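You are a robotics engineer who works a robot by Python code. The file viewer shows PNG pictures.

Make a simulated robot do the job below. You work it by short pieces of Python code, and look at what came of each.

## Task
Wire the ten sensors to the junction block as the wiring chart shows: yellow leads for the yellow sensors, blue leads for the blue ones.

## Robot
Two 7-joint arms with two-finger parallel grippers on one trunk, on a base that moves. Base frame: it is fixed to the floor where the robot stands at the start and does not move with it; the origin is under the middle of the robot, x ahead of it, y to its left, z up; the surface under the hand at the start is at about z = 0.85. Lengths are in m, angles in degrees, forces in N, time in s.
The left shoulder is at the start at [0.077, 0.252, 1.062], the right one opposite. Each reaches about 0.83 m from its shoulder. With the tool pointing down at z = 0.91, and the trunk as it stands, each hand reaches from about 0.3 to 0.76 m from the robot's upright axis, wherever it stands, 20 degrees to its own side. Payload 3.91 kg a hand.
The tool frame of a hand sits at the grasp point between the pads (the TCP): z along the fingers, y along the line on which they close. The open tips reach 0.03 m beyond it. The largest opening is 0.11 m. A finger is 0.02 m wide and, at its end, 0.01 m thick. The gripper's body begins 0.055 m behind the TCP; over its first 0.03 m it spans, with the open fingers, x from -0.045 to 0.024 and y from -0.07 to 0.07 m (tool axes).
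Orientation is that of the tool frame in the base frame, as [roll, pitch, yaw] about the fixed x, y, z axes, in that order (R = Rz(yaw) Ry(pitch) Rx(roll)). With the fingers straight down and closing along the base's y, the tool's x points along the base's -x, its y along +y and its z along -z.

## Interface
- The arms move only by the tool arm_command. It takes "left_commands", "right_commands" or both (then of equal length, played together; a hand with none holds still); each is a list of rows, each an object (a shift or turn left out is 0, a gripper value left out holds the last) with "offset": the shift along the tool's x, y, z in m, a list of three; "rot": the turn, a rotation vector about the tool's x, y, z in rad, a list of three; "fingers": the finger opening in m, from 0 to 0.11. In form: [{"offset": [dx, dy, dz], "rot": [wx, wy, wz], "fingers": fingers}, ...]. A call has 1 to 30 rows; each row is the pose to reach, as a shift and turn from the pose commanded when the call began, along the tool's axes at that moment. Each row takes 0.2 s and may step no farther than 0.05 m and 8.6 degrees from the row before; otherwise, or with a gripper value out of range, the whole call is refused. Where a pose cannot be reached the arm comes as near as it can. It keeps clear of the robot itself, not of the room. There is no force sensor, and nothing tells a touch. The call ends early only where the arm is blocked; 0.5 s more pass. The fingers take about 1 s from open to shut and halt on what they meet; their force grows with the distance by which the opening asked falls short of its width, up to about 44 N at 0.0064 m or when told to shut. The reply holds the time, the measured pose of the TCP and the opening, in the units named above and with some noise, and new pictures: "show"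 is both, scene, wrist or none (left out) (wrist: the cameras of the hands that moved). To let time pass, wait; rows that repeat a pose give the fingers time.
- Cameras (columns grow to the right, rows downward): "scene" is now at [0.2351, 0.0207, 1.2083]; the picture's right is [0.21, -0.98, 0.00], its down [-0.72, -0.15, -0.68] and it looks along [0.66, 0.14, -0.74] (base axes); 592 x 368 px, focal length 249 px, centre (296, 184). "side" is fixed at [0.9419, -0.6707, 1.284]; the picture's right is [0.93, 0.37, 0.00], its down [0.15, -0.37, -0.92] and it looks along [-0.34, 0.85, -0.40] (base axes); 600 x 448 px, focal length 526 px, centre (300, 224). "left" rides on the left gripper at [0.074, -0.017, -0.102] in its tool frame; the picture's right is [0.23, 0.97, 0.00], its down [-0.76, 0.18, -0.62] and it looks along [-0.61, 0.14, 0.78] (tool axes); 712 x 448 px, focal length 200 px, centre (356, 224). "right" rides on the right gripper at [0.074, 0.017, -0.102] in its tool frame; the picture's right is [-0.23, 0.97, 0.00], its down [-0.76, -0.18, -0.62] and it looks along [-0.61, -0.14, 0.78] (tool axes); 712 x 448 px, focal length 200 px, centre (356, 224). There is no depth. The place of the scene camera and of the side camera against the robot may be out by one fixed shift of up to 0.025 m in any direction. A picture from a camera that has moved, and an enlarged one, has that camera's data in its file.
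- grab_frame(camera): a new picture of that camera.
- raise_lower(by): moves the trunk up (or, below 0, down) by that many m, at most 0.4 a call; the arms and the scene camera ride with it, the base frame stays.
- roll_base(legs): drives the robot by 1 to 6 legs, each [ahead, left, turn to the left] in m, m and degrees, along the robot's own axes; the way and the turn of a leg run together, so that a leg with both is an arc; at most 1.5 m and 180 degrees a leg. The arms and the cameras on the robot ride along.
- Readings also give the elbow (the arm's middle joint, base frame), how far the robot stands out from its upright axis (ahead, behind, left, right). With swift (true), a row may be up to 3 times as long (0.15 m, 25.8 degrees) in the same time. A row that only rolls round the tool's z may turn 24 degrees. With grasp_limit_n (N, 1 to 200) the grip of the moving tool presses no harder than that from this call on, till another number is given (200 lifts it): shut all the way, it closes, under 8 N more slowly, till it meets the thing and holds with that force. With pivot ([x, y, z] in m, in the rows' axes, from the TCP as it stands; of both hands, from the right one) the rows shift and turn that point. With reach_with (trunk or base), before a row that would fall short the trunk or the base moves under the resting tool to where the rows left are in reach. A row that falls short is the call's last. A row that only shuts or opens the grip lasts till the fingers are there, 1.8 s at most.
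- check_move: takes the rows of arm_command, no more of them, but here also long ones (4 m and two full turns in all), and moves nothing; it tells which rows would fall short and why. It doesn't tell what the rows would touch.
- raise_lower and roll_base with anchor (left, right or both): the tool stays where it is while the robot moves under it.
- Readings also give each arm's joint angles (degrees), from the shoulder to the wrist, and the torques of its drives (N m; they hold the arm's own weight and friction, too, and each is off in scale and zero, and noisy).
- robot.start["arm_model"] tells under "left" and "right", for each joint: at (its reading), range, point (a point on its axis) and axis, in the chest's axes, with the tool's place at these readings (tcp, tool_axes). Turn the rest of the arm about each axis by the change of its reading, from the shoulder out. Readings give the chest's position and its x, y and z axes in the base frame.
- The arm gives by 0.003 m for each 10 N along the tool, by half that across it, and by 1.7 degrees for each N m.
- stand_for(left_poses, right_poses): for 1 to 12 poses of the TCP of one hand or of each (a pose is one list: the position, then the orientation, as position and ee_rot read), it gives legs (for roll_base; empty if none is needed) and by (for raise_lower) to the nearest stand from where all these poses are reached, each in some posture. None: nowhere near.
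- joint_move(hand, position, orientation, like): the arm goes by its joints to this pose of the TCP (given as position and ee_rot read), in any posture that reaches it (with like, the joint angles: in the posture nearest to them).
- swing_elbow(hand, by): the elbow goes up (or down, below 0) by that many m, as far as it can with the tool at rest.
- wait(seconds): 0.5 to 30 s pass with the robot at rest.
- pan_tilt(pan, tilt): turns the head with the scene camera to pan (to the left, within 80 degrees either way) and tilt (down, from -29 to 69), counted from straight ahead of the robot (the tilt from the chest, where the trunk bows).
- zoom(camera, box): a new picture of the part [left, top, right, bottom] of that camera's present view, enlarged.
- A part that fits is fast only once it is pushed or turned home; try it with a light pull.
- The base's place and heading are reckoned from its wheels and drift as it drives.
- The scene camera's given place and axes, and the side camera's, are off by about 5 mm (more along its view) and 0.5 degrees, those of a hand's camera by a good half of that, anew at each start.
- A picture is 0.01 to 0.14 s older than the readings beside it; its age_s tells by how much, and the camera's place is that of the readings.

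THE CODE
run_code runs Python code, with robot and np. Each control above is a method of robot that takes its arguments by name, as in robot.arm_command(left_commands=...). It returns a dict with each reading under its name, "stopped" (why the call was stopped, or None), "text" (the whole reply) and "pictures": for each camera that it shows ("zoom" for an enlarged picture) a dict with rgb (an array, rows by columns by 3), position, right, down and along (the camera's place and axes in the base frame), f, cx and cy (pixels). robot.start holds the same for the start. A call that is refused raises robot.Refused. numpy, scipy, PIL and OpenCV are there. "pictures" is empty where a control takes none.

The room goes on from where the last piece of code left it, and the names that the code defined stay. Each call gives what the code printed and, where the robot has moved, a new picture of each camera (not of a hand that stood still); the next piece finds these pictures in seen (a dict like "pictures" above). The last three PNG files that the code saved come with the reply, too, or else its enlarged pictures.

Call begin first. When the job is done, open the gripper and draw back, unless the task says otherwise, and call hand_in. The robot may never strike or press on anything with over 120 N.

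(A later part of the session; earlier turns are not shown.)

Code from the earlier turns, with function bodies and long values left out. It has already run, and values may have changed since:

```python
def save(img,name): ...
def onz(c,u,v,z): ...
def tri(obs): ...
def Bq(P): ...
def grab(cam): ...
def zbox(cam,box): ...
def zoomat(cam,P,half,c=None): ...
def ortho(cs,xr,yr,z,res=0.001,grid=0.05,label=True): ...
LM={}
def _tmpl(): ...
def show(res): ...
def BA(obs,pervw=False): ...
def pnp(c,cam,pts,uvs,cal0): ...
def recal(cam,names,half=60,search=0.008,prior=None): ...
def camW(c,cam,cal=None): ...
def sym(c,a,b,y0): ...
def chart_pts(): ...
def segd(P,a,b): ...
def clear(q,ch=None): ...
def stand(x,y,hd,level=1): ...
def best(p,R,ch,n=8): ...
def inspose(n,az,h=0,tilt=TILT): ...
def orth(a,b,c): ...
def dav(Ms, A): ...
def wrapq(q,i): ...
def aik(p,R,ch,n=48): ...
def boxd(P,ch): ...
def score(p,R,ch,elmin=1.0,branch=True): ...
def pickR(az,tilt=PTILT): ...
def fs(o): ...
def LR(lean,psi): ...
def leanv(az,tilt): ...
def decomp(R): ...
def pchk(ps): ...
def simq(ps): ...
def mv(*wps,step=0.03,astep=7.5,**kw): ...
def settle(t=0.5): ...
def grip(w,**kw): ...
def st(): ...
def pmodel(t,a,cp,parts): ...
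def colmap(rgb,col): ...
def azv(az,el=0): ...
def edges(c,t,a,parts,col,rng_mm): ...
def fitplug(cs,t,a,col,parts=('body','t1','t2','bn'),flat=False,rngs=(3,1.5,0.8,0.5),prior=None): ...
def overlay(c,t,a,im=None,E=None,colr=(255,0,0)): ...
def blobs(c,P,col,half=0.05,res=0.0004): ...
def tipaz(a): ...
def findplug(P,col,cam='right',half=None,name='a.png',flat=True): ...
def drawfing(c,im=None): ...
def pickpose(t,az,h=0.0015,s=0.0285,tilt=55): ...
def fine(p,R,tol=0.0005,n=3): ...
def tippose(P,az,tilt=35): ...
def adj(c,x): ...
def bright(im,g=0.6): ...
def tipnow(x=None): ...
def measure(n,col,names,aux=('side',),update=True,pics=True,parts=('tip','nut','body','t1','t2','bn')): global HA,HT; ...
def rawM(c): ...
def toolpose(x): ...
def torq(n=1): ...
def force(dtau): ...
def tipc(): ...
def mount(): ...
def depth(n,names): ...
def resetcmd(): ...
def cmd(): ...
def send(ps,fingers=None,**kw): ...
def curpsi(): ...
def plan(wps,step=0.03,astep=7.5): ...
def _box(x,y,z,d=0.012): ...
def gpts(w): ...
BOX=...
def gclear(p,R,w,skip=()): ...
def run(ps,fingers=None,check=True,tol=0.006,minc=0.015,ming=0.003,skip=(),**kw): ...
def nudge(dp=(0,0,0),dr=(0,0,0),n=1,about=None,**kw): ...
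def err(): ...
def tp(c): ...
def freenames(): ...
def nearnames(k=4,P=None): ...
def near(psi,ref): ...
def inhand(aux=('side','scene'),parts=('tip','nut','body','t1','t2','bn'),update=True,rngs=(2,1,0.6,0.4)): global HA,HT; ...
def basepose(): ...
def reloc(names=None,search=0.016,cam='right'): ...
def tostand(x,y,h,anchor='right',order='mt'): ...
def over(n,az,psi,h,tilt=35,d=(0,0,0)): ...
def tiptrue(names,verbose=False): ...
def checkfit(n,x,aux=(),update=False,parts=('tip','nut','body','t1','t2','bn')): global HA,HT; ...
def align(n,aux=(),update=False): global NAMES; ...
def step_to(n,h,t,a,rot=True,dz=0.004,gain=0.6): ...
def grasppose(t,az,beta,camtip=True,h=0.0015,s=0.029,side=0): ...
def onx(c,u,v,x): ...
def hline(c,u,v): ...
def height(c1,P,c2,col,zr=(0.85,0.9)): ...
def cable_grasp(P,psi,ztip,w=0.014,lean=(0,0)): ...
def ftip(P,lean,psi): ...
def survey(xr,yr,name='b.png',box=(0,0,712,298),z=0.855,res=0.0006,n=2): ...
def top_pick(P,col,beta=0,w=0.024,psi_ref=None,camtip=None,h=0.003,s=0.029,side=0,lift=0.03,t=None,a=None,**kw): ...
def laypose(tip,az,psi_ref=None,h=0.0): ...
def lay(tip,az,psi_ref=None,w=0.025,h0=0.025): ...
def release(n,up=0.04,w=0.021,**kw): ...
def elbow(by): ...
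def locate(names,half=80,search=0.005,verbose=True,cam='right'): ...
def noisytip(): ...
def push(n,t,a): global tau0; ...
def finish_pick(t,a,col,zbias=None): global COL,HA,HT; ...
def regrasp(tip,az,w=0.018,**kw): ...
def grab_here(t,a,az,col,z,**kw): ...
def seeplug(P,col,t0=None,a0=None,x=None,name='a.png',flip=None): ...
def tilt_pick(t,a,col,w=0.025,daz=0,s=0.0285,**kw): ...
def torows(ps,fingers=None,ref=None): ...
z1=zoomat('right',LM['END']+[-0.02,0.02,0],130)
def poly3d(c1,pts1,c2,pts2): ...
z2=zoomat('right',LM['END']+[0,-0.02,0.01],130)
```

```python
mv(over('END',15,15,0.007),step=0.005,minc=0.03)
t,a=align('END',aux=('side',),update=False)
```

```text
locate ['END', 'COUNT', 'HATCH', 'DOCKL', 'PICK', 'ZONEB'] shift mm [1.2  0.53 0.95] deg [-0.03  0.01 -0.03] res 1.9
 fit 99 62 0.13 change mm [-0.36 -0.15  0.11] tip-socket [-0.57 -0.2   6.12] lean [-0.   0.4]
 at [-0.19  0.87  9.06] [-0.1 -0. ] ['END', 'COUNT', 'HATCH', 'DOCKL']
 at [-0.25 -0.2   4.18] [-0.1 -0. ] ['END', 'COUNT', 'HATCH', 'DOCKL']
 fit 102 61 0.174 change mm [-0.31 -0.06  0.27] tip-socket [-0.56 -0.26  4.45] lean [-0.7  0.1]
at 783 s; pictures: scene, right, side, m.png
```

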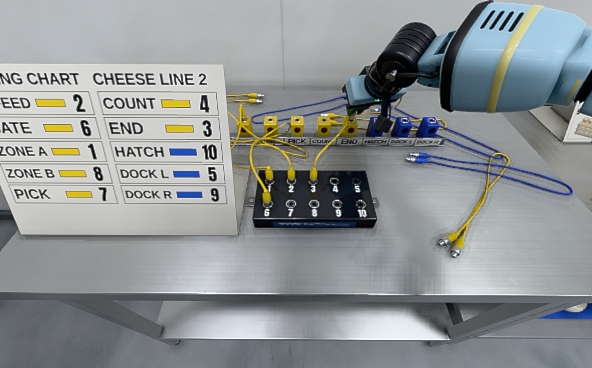

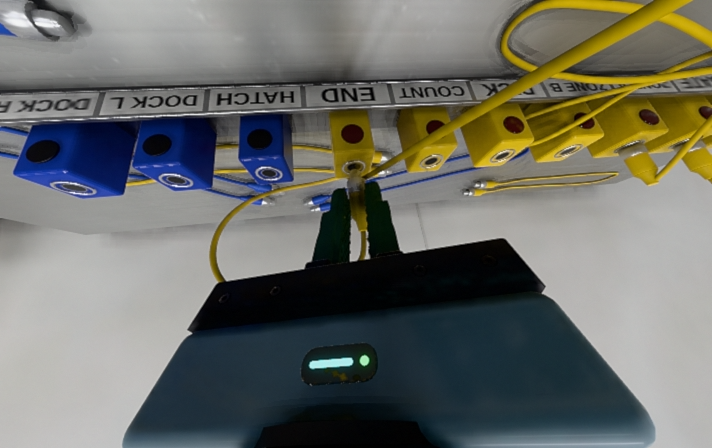

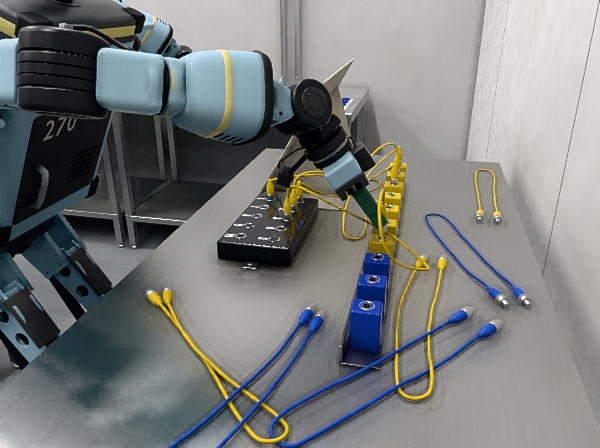

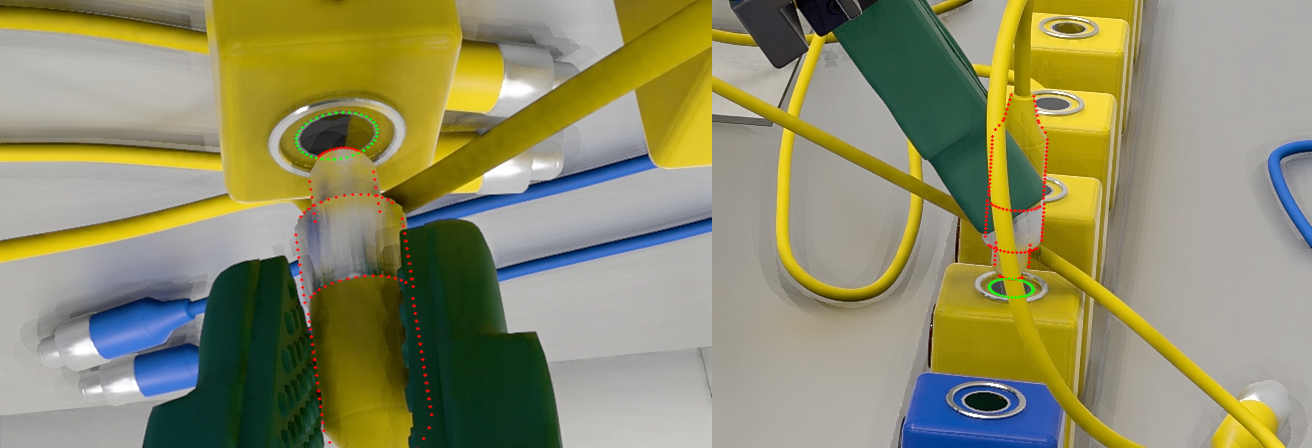

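```python
step_to('END',-0.003,t,a,rot=False,dz=0.002); settle()
t,a,x,got=tiptrue(NAMES); print((t-LM['END'])*1000)
z1=zoomat('right',LM['END']+[0,0,0.005],60); z2=zoomat('side',LM['END']+[0,0,0.01],50); save(bright(np.hstack([z1['rgb'],z2['rgb']]),0.8),'a.png')
```

```text
[ 0.1683 -0.3166 -2.006 ]
at 784 s; pictures: scene, right, side, a.png
```

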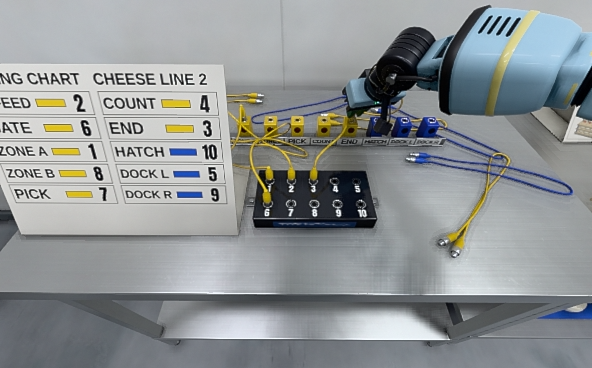

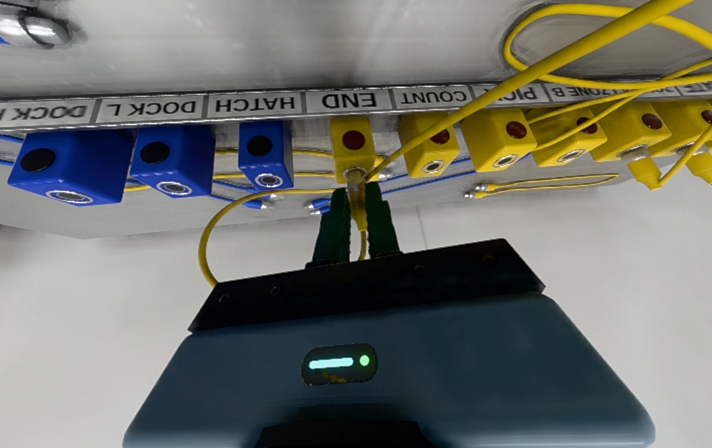

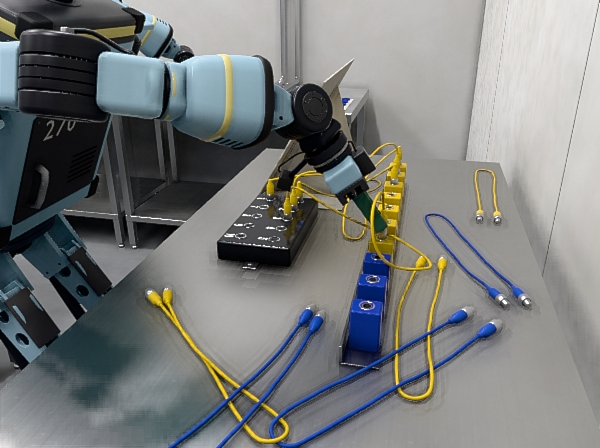

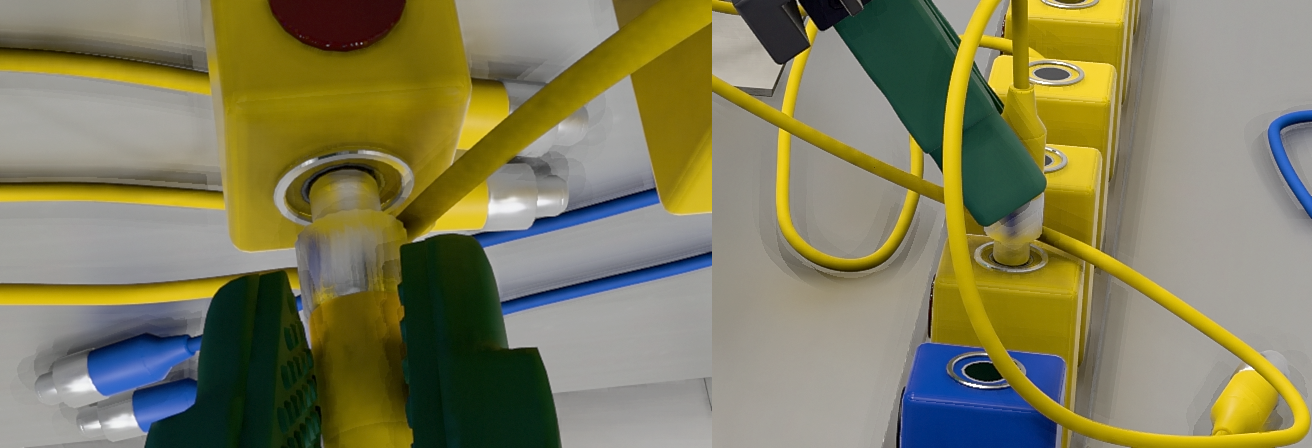

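```python
push('END',t,a); release('END',up=0.08)
mv(([0.70,-0.16,1.10],leanv(10,15),-20),([0.74,-0.24,1.10],leanv(0,12),-5),fingers=0.11); settle(); st()
survey((0.42,1.05),(-0.54,0.2),res=0.0007,n=3)
```

```text
enter [ 0.17 -0.28 -4.19] F [-1.5 -2.8  3.8] 3
 cmd -11.2 [ 0.2  -0.25 -5.54] F [-3.3 -3.6  8.6] 3
 cmd -15.4 [ 0.19 -0.24 -9.47] F [-4.3 -3.5  8.3] 3
 cmd -19.6 [ 0.25 -0.2  -9.9 ] F [-2.2 -3.2 13.5] 3
 pull [ 0.14 -0.21 -9.93] F [ 0.7 -1.5 -4. ]
p [ 0.7397 -0.2404  1.0991] az 0.0 tilt 12.0 psi -5.0 w 0.1102 q [133.3, 29.1, -105.0, 43.1, -77.5, 85.7, -162.1] elb [ 0.398 -0.279  1.239] clr [0.397 0.318 0.293]
at 799 s; pictures: scene, right, side, m.png, b.png
```

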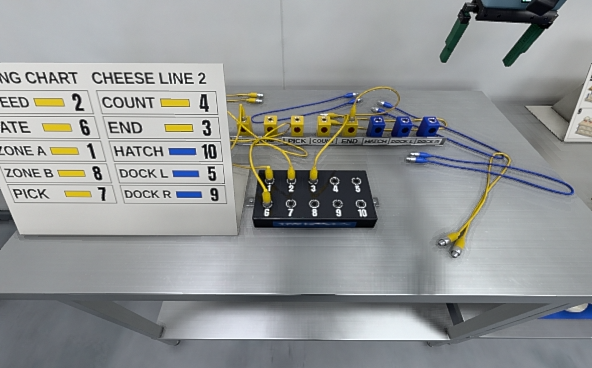

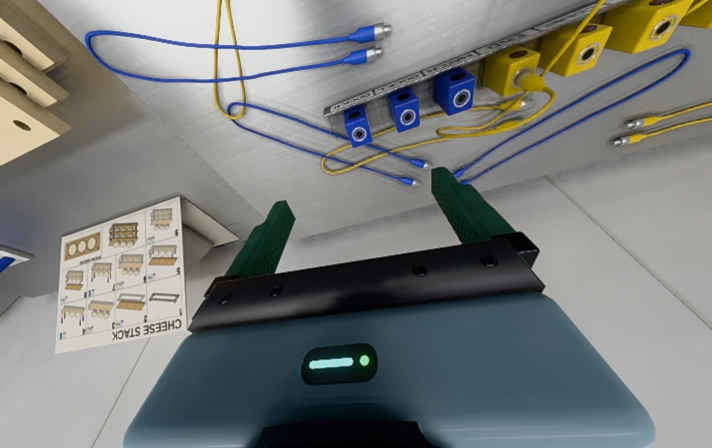

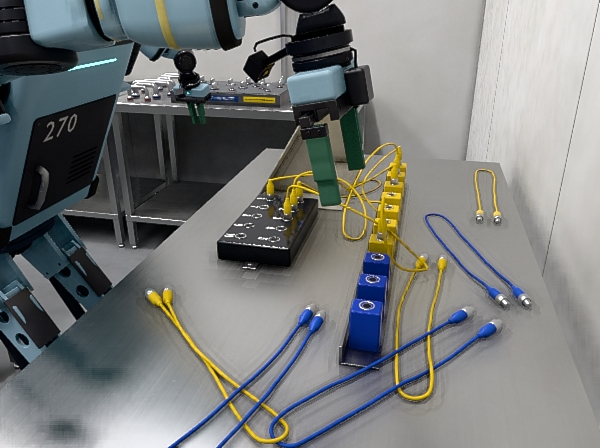

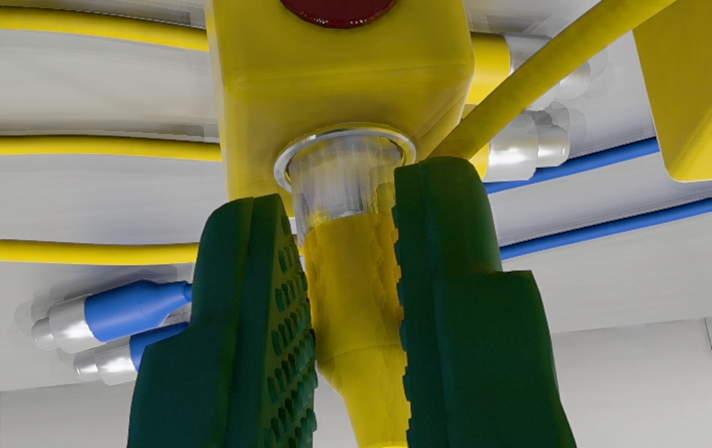

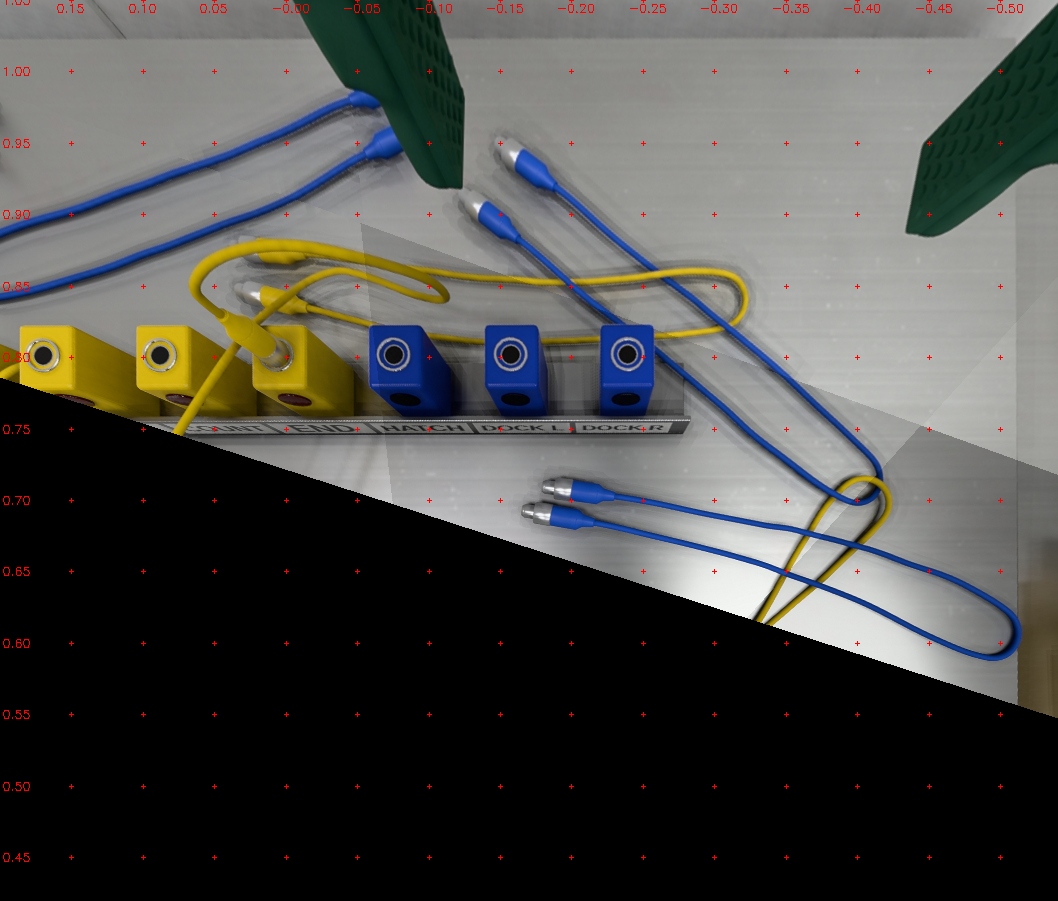

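```python
c=grab('right'); print('sign',onz(c,180,197,0.85),onz(c,243,235,0.85),onz(c,215,247,0.85),'stack',onz(c,68,128,0.93),onz(c,68,97,0.89))
mv(([0.70,-0.33,1.05],leanv(0,12),-60),fingers=0.014)
tostand(0.19,-0.07,10); 
mv(([0.74,-0.36,0.98],leanv(0,5),-100)); settle(); st(); reloc()
z1=zoomat('right',[0.715,-0.39,0.855],90); z2=zoomat('side',[0.715,-0.39,0.855],70)
save(ortho([grab('right'),z1],(0.65,0.79),(-0.46,-0.30),0.853,0.00025,0.02),'a.png'); save(z2['rgb'],'b.png')
```

```text
sign [ 0.8055 -0.6324  0.85  ] [ 0.9587 -0.6078  0.85  ] [ 0.9742 -0.7142  0.85  ] stack [ 0.6453 -0.5502  0.93  ] [ 0.6231 -0.556   0.89  ]
base [ 0.184 -0.066  9.731] None
p [ 0.7401 -0.3598  0.9791] az 0.0 tilt 5.0 psi -100.0 w 0.0141 q [139.9, 64.2, -118.3, 104.7, -85.1, 78.0, -32.4] elb [ 0.494 -0.564  1.208] clr [0.483 0.26  0.263]
Traceback (most recent call last):
  File "code108", line 4, in <module>
    mv(([0.74,-0.36,0.98],leanv(0,5),-100)); settle(); st(); reloc()
                                                             ~~~~~^^
  File "code40", line 6, in reloc
    if len(ob)<2: raise RuntimeError('reloc: too few rings')
                  ^^^^^^^^^^^^^^^^^^^^^^^^^^^^^^^^^^^^^^^^^^
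RuntimeError: reloc: too few rings
at 811 s; pictures: scene, right, left, side
```

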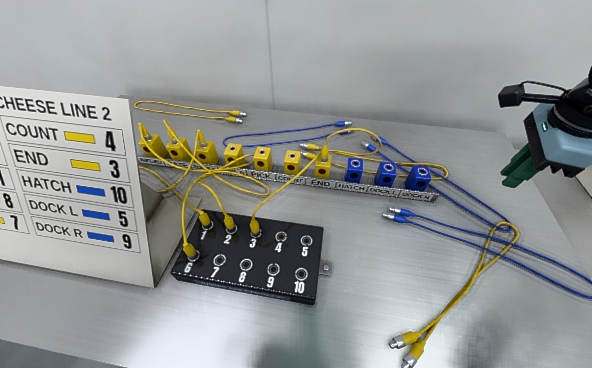

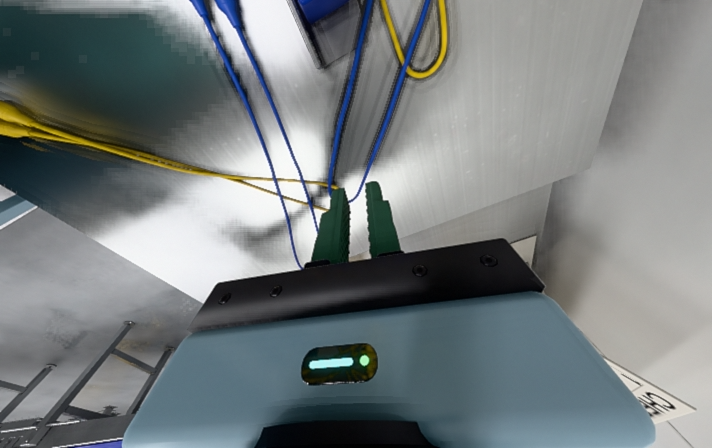

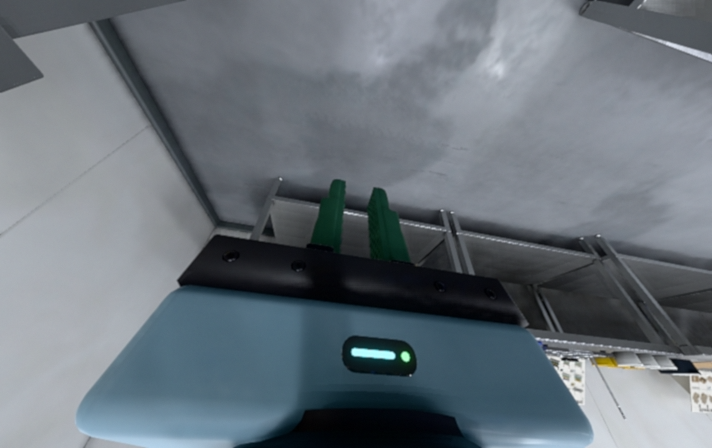

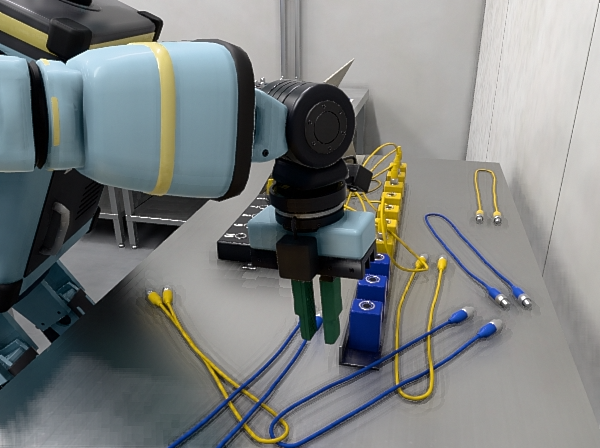

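```python
st()
```

```text
p [ 0.7401 -0.3598  0.9791] az 0.0 tilt 5.0 psi -100.0 w 0.0141 q [139.9, 64.2, -118.3, 104.7, -85.1, 78.0, -32.4] elb [ 0.494 -0.564  1.208] clr [0.483 0.26  0.263]
at 811 s; pictures: none, as the robot has not moved
```

```python
c=grab('right'); save(bright(c['rgb']),'a.png')
c2=grab('side'); save(bright(c2['rgb']),'b.png')
c3=grab('scene'); save(bright(c3['rgb']),'c.png')
```

```text
at 811 s; pictures: a.png, b.png, c.png
```

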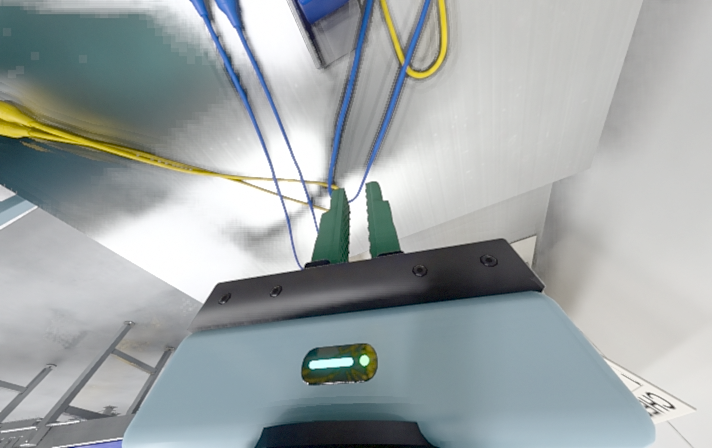

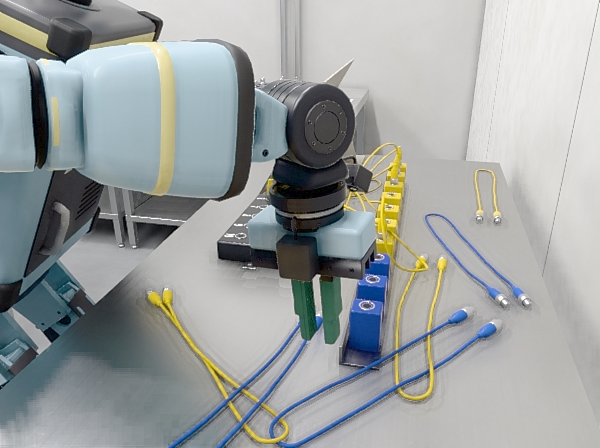

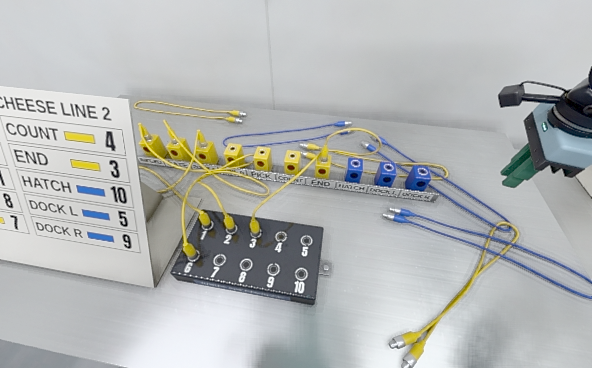

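```python
print(BOX)
z=zbox('side',[200,348,360,448]); save(bright(z['rgb']),'a.png')
z=zbox('right',[260,140,400,240]); save(bright(z['rgb'],1.0),'b.png')
z=zbox('scene',[440,190,592,290]); save(bright(z['rgb'],1.0),'c.png')
```

```text
{'block': ([0.499, -0.05, 0.8], [0.632, 0.195, 0.8851]), 'tab': ([0.55, -0.07, 0.8], [0.58, 0.215, 0.855]), 'rail': ([0.747, -0.28, 0.8], [0.8, 0.42, 0.872]), 'sens': ([0.755, -0.255, 0.8], [0.795, 0.397, 0.9115]), 'stack': ([0.4, -1.0, 0.8], [0.66, -0.54, 0.95]), 'wall': ([1.078, -2, 0], [1.3, 2, 2])}
at 811 s; pictures: a.png, b.png, c.png
```

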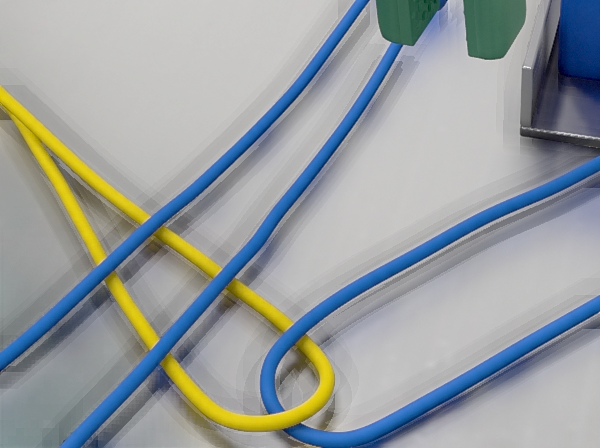

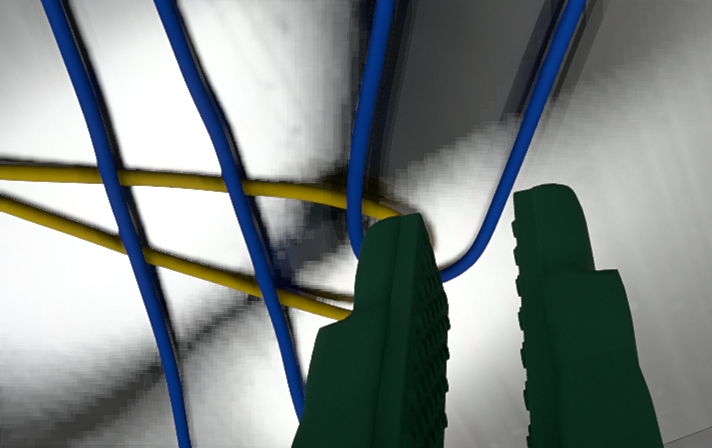

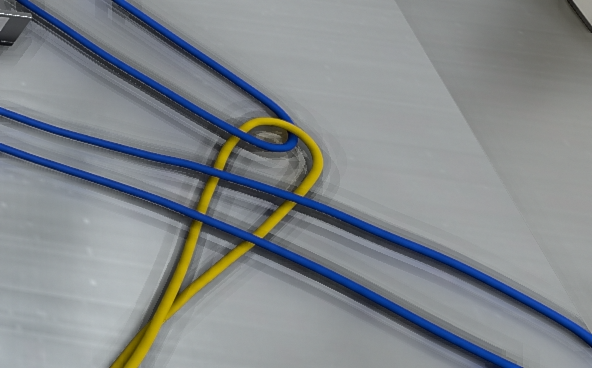

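```python
cz=zbox('right',[260,140,400,240]); cs=zbox('side',[200,348,360,448])
for uv in [(384,5),(375,50),(367,100),(360,150),(355,200),(357,240)]:
    P=onz(cz,*uv,0.853); print(uv,P.round(4),height(cz,P,cs,'b',(0.84,0.88)))
for uv in [(575,5),(520,150),(490,240),(450,277)]:
    P=onz(cz,*uv,0.852); print('far',uv,P.round(4))
for uv in [(290,193),(340,200),(390,212),(300,302),(340,313)]:
    P=onz(cz,*uv,0.852); print('Y',uv,P.round(4))
survey((0.55,0.95),(-0.55,-0.15),'b.png')
```

```text
(384, 5) [ 0.7348 -0.3394  0.853 ] [array([ 0.7349, -0.3392,  0.854 ])]
(375, 50) [ 0.7278 -0.3482  0.853 ] [array([ 0.728, -0.348,  0.854])]
(367, 100) [ 0.7201 -0.3588  0.853 ] [array([ 0.7204, -0.3583,  0.8547])]
(360, 150) [ 0.7121 -0.3702  0.853 ] [array([ 0.7125, -0.3694,  0.8552])]
(355, 200) [ 0.704  -0.3827  0.853 ] [array([ 0.7043, -0.3822,  0.8542])]
(357, 240) [ 0.6986 -0.3941  0.853 ] [array([ 0.6981, -0.395 ,  0.851 ])]
far (575, 5) [ 0.7784 -0.3596  0.852 ]
far (520, 150) [ 0.7516 -0.3894  0.852 ]
far (490, 240) [ 0.7334 -0.4115  0.852 ]
far (450, 277) [ 0.7176 -0.4177  0.852 ]
Y (290, 193) [ 0.6885 -0.3735  0.852 ]
Y (340, 200) [ 0.6999 -0.3813  0.852 ]
Y (390, 212) [ 0.7109 -0.3907  0.852 ]
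Y (300, 302) [ 0.6732 -0.4056  0.852 ]
Y (340, 313) [ 0.6821 -0.4144  0.852 ]
at 811 s; pictures: b.png
```

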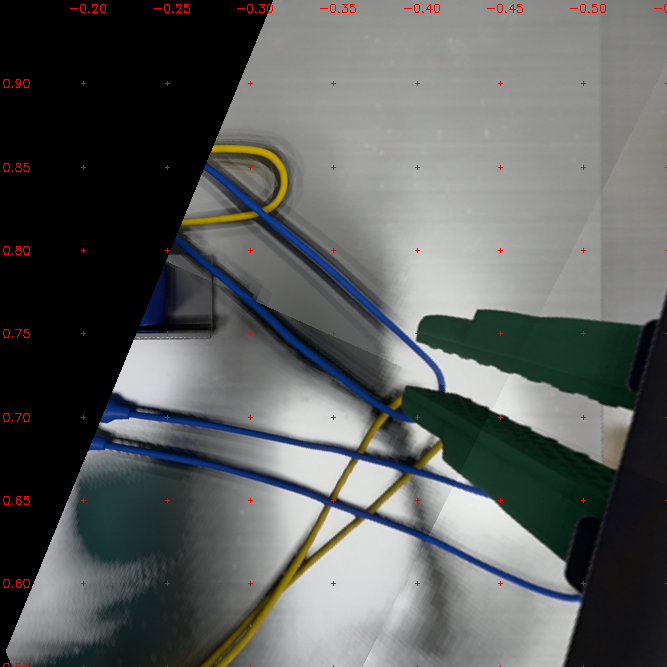

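```python
cable_grasp([0.7195,-0.3596],-126,0.8505)
st()
save(bright(zbox('side',[150,248,420,448])['rgb']),'b.png')
```

```text
width 0.0024 bias [-0.1771 -0.0472 -0.169 ]
p [ 0.7203 -0.3598  0.9008] az 0.0 tilt 0.0 psi -126.0 w 0.0024 q [131.7, 63.3, -121.5, 104.3, -86.7, 71.8, -5.9] elb [ 0.502 -0.558  1.182] clr [0.518 0.185 0.254]
at 818 s; pictures: scene, right, side, a.png, b.png
```

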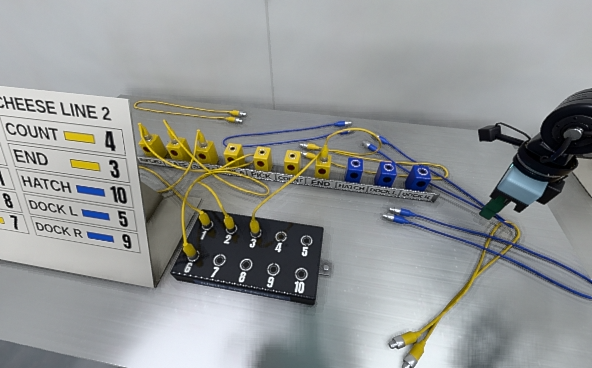

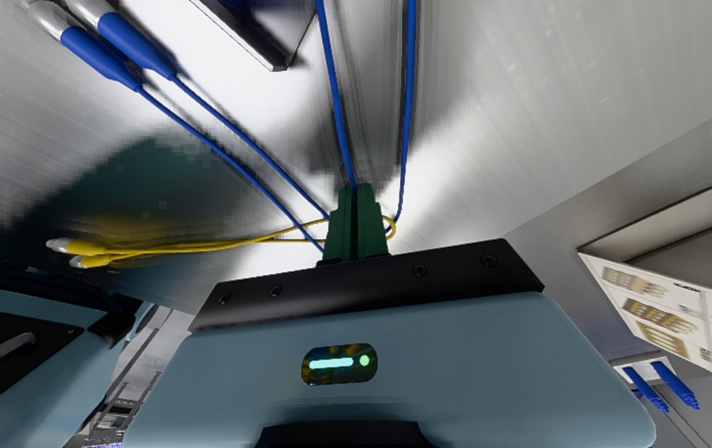

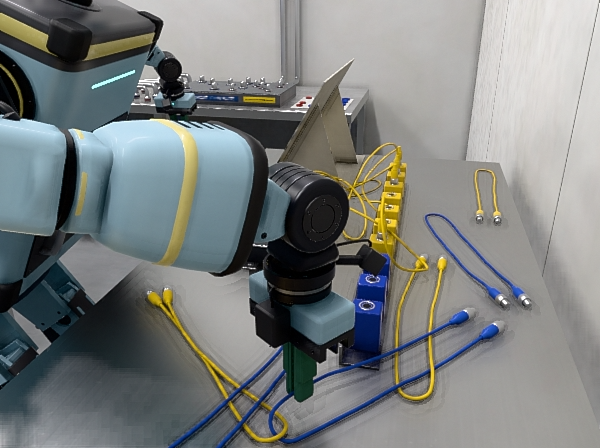

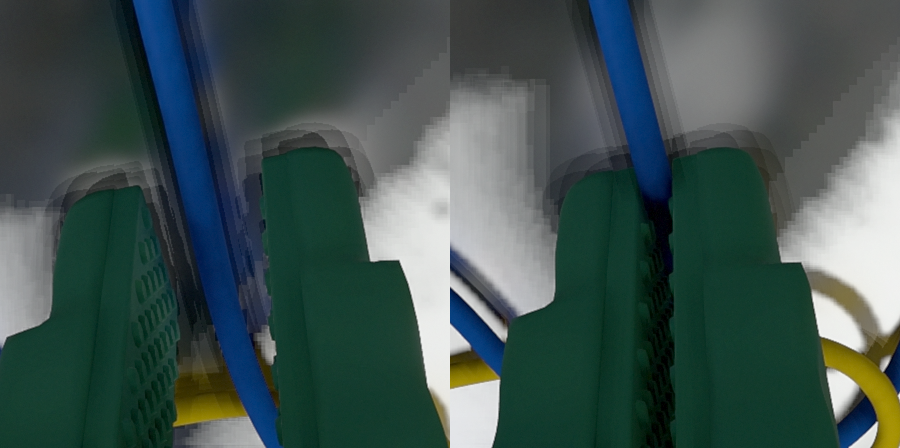

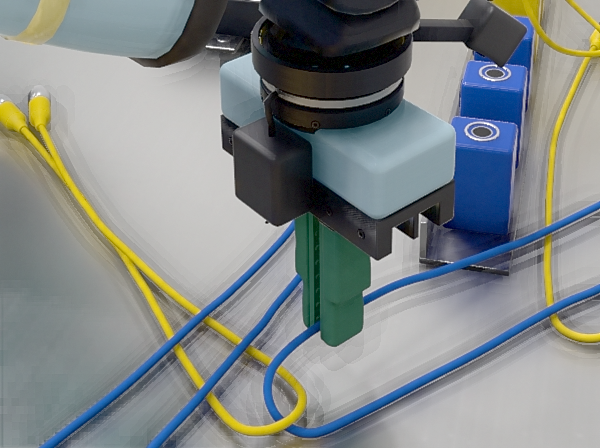

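```python
mv(ftip([0.705,-0.42,0.905],(0,0),-122),ftip([0.695,-0.48,0.94],(0,0),-118),step=0.015); settle(); st()
save(bright(zbox('side',[150,198,520,448])['rgb']),'b.png')
save(bright(zbox('scene',[300,100,592,300])['rgb'],0.8),'c.png')
```

```text
p [ 0.6939 -0.4799  0.9698] az 0.0 tilt 0.0 psi -118.0 w 0.0025 q [140.0, 81.2, -116.0, 103.7, -87.0, 87.6, -30.7] elb [ 0.414 -0.615  1.169] clr [0.537 0.243 0.289]
at 821 s; pictures: scene, right, side, b.png, c.png
```

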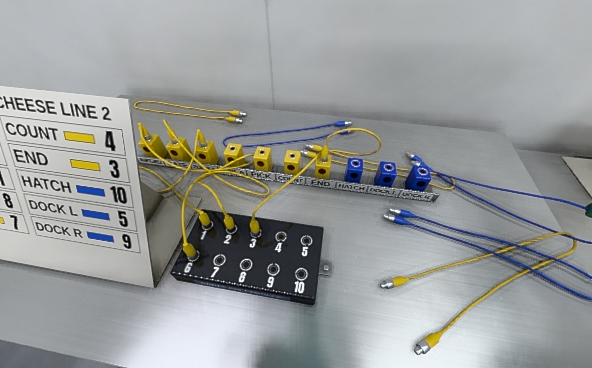

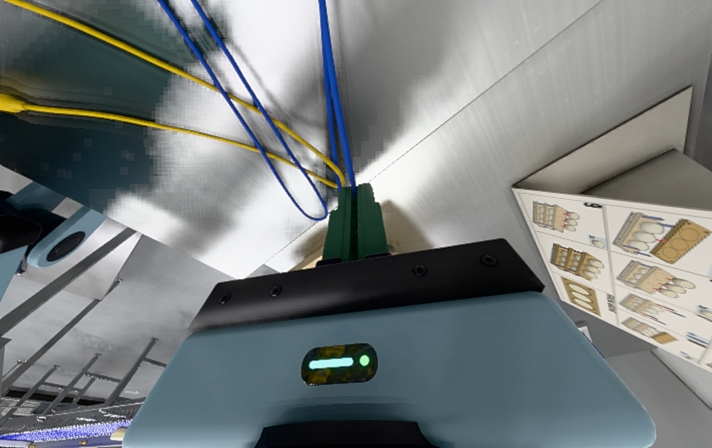

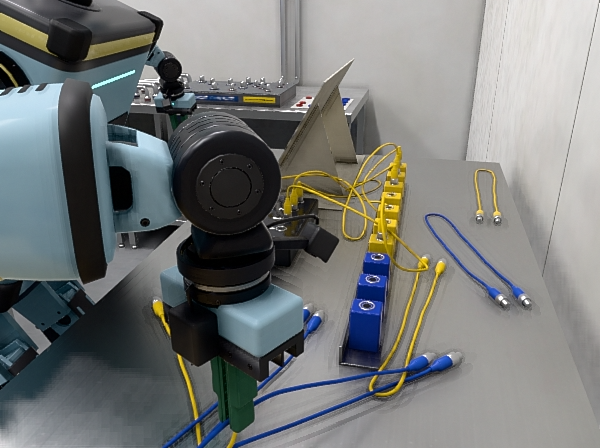

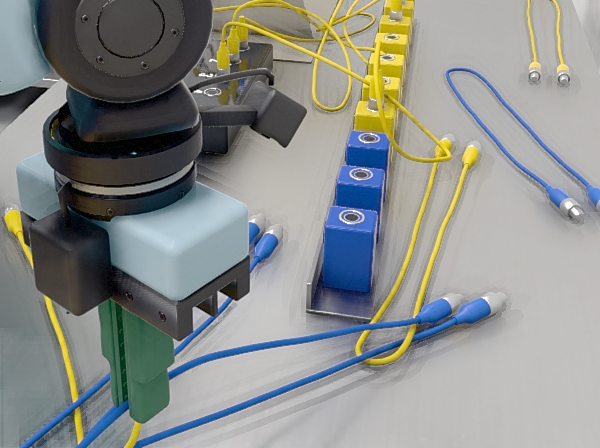

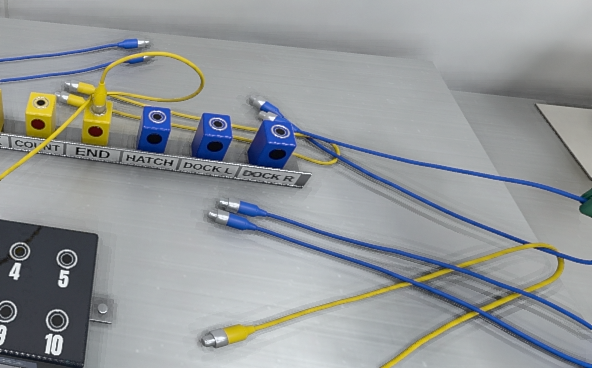

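```python
mv(ftip([0.68,-0.49,1.0],(0,0),-118),ftip([0.68,-0.48,1.06],(0,0),-118),step=0.012); settle(); st()
save(bright(zbox('side',[150,198,520,448])['rgb']),'b.png')
save(bright(zbox('scene',[300,100,592,300])['rgb'],0.8),'c.png')
```

```text
p [ 0.6803 -0.4815  1.0907] az 0.0 tilt 0.0 psi -118.0 w 0.0025 q [147.8, 80.4, -104.4, 102.4, -81.1, 106.1, -29.8] elb [ 0.414 -0.612  1.19 ] clr [0.537 0.269 0.304]
at 825 s; pictures: scene, right, side, b.png, c.png
```

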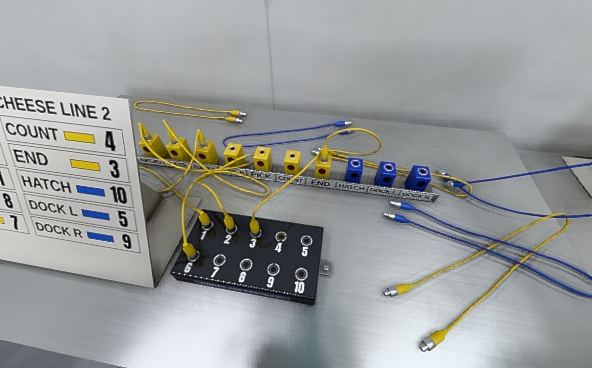

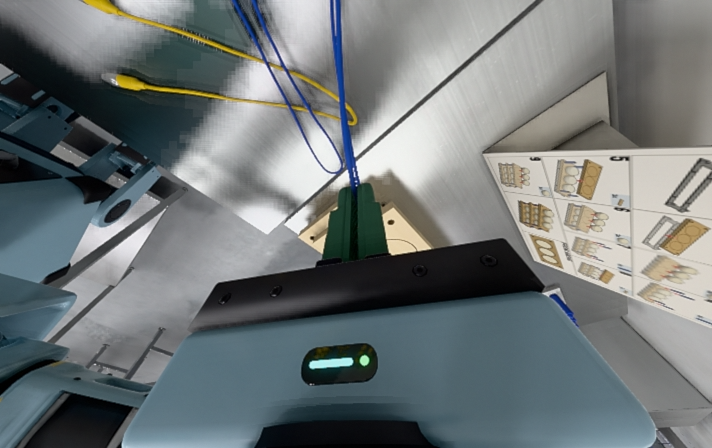

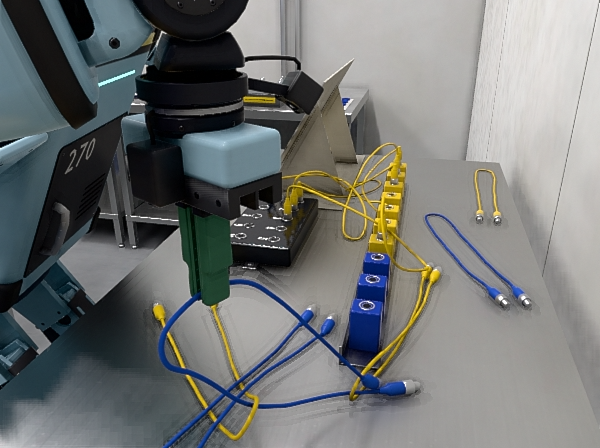

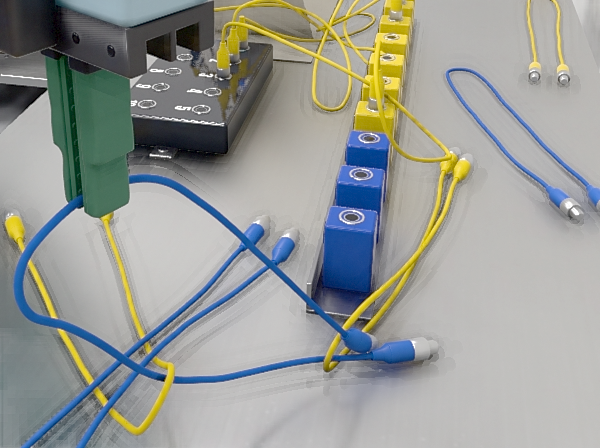

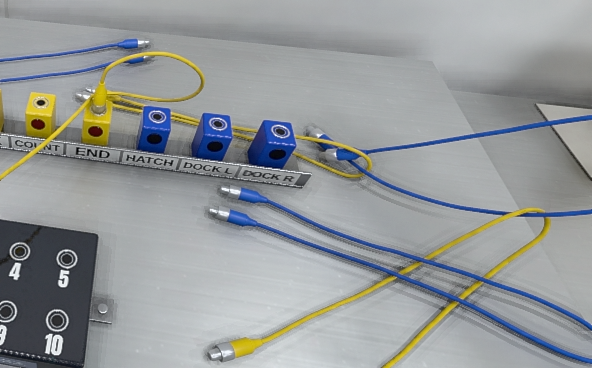

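```python
mv(ftip([0.70,-0.46,1.13],(0,0),-118),step=0.012); settle(); st()
save(bright(zbox('side',[150,198,520,448])['rgb']),'b.png')
save(bright(zbox('scene',[300,100,592,300])['rgb'],0.8),'c.png')
```

```text
p [ 0.6994 -0.4591  1.1604] az 0.0 tilt 0.0 psi -118.0 w 0.0025 q [154.6, 71.2, -104.5, 93.5, -76.1, 111.8, -29.0] elb [ 0.444 -0.589  1.229] clr [0.537 0.309 0.284]
at 828 s; pictures: scene, right, side, b.png, c.png
```

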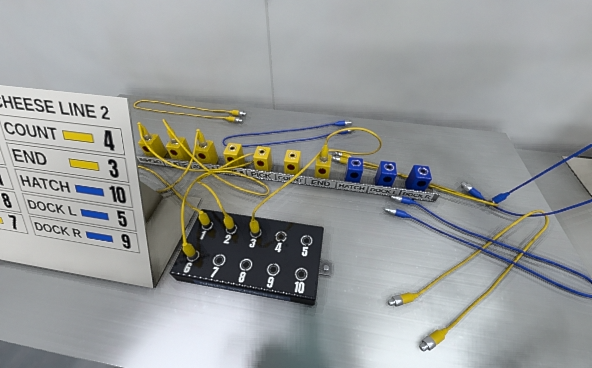

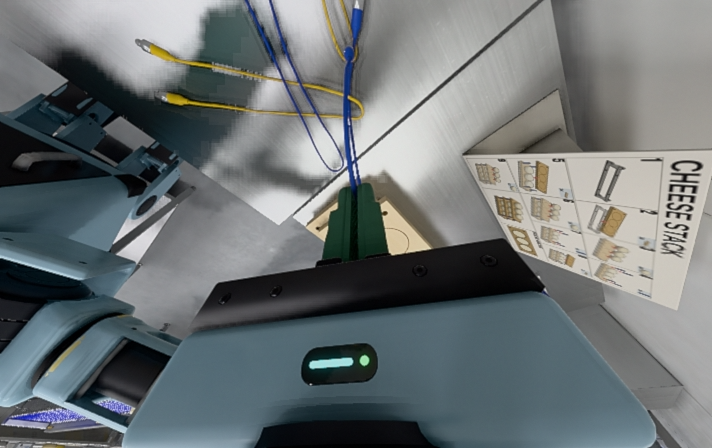

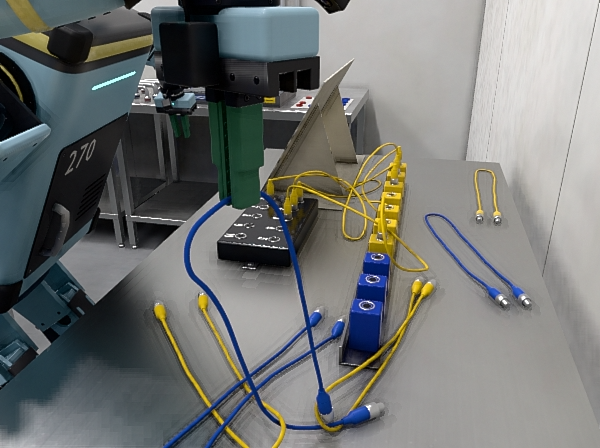

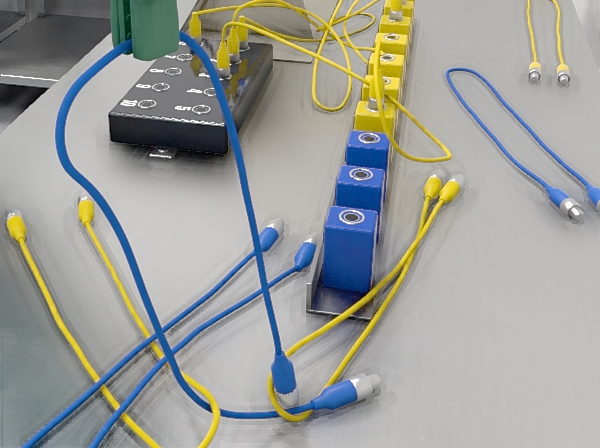

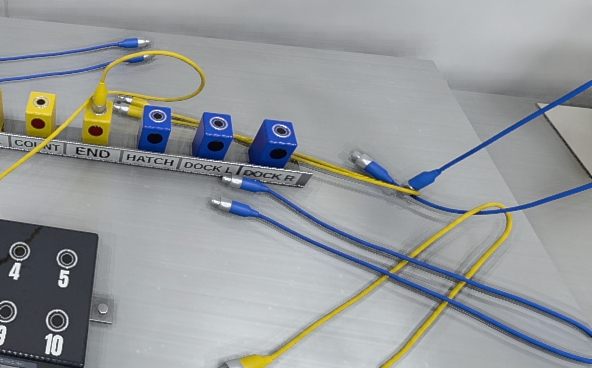

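```python
mv(ftip([0.72,-0.43,1.21],(0,0),-118),step=0.012); settle(); st()
save(bright(zbox('side',[150,198,520,448])['rgb']),'b.png')
save(bright(zbox('scene',[300,100,592,300])['rgb'],0.8),'c.png')
```

```text
p [ 0.7201 -0.4302  1.24  ] az 0.0 tilt 0.0 psi -118.0 w 0.0025 q [163.1, 58.5, -109.9, 79.9, -69.7, 115.3, -30.7] elb [ 0.469 -0.547  1.289] clr [0.537 0.369 0.263]
at 831 s; pictures: scene, right, side, b.png, c.png
```

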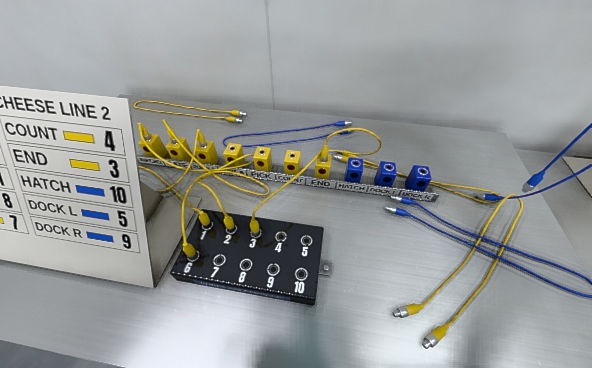

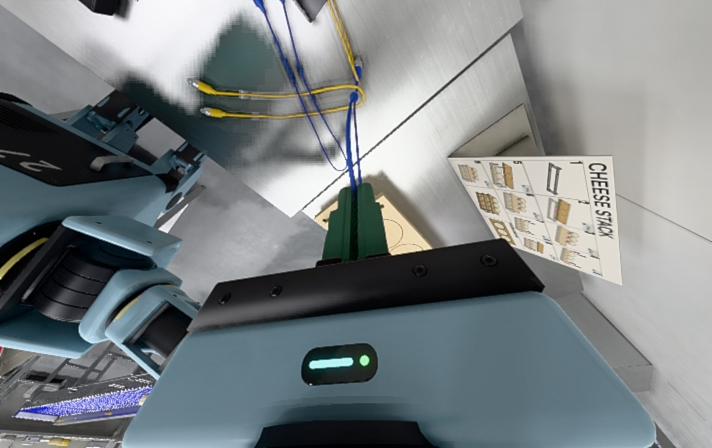

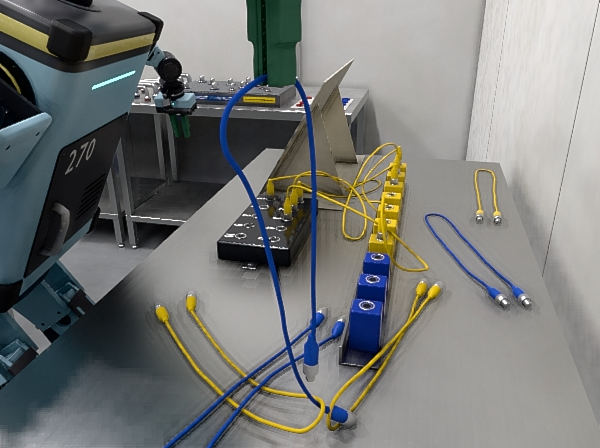

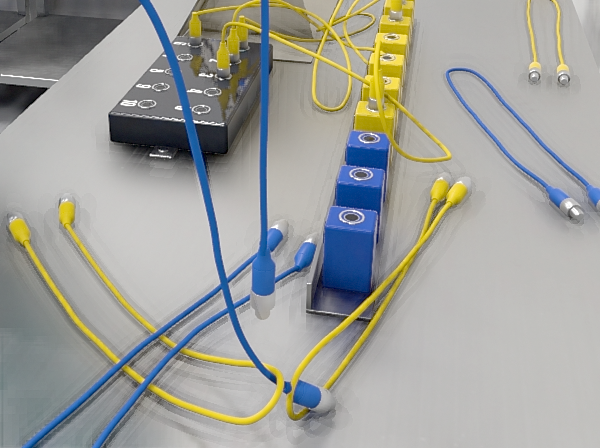

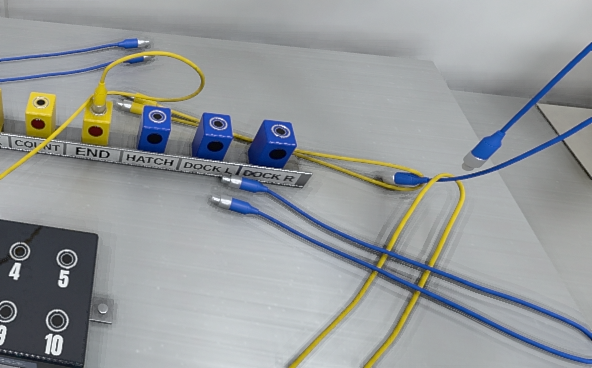

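```python
mv(ftip([0.72,-0.41,1.31],leanv(-20,20),-118),step=0.012); settle(); st()
save(bright(zbox('side',[150,198,520,448])['rgb']),'b.png')
save(bright(zbox('scene',[300,100,592,300])['rgb'],0.8),'c.png')
```

```text
p [ 0.7114 -0.4066  1.3349] az -20.0 tilt 20.0 psi -118.0 w 0.0025 q [170.7, 54.5, -103.2, 83.0, -79.6, 114.5, -27.8] elb [ 0.455 -0.534  1.326] clr [0.537 0.404 0.306]
at 838 s; pictures: scene, right, side, b.png, c.png
```

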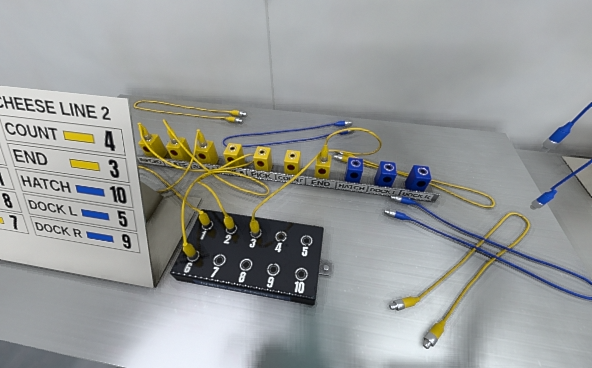

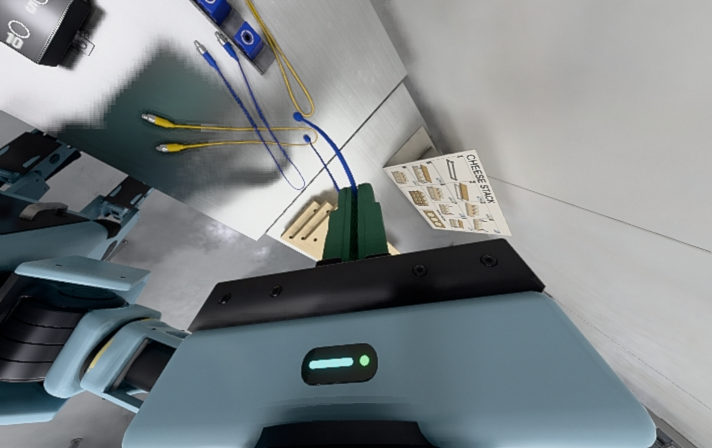

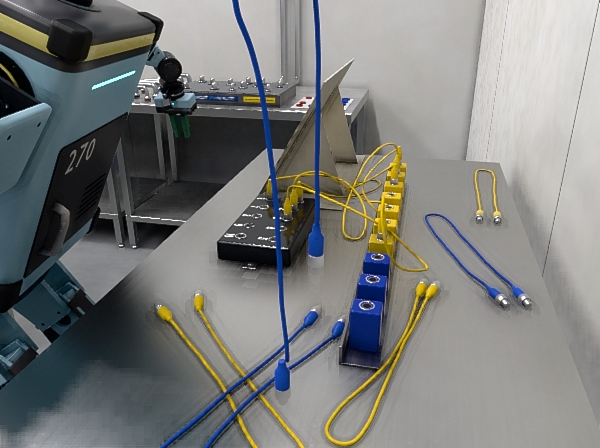

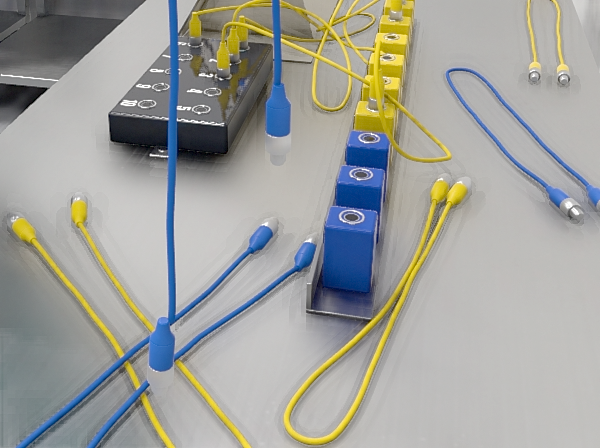

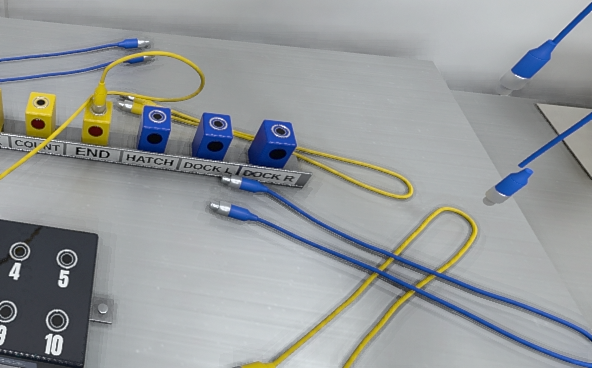

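```python
settle(2.0)
save(bright(zbox('side',[230,320,350,410])['rgb']),'b.png')
save(bright(zbox('scene',[500,150,592,220])['rgb'],0.8),'c.png')
```

```text
at 843 s; pictures: scene, side, b.png, c.png
```

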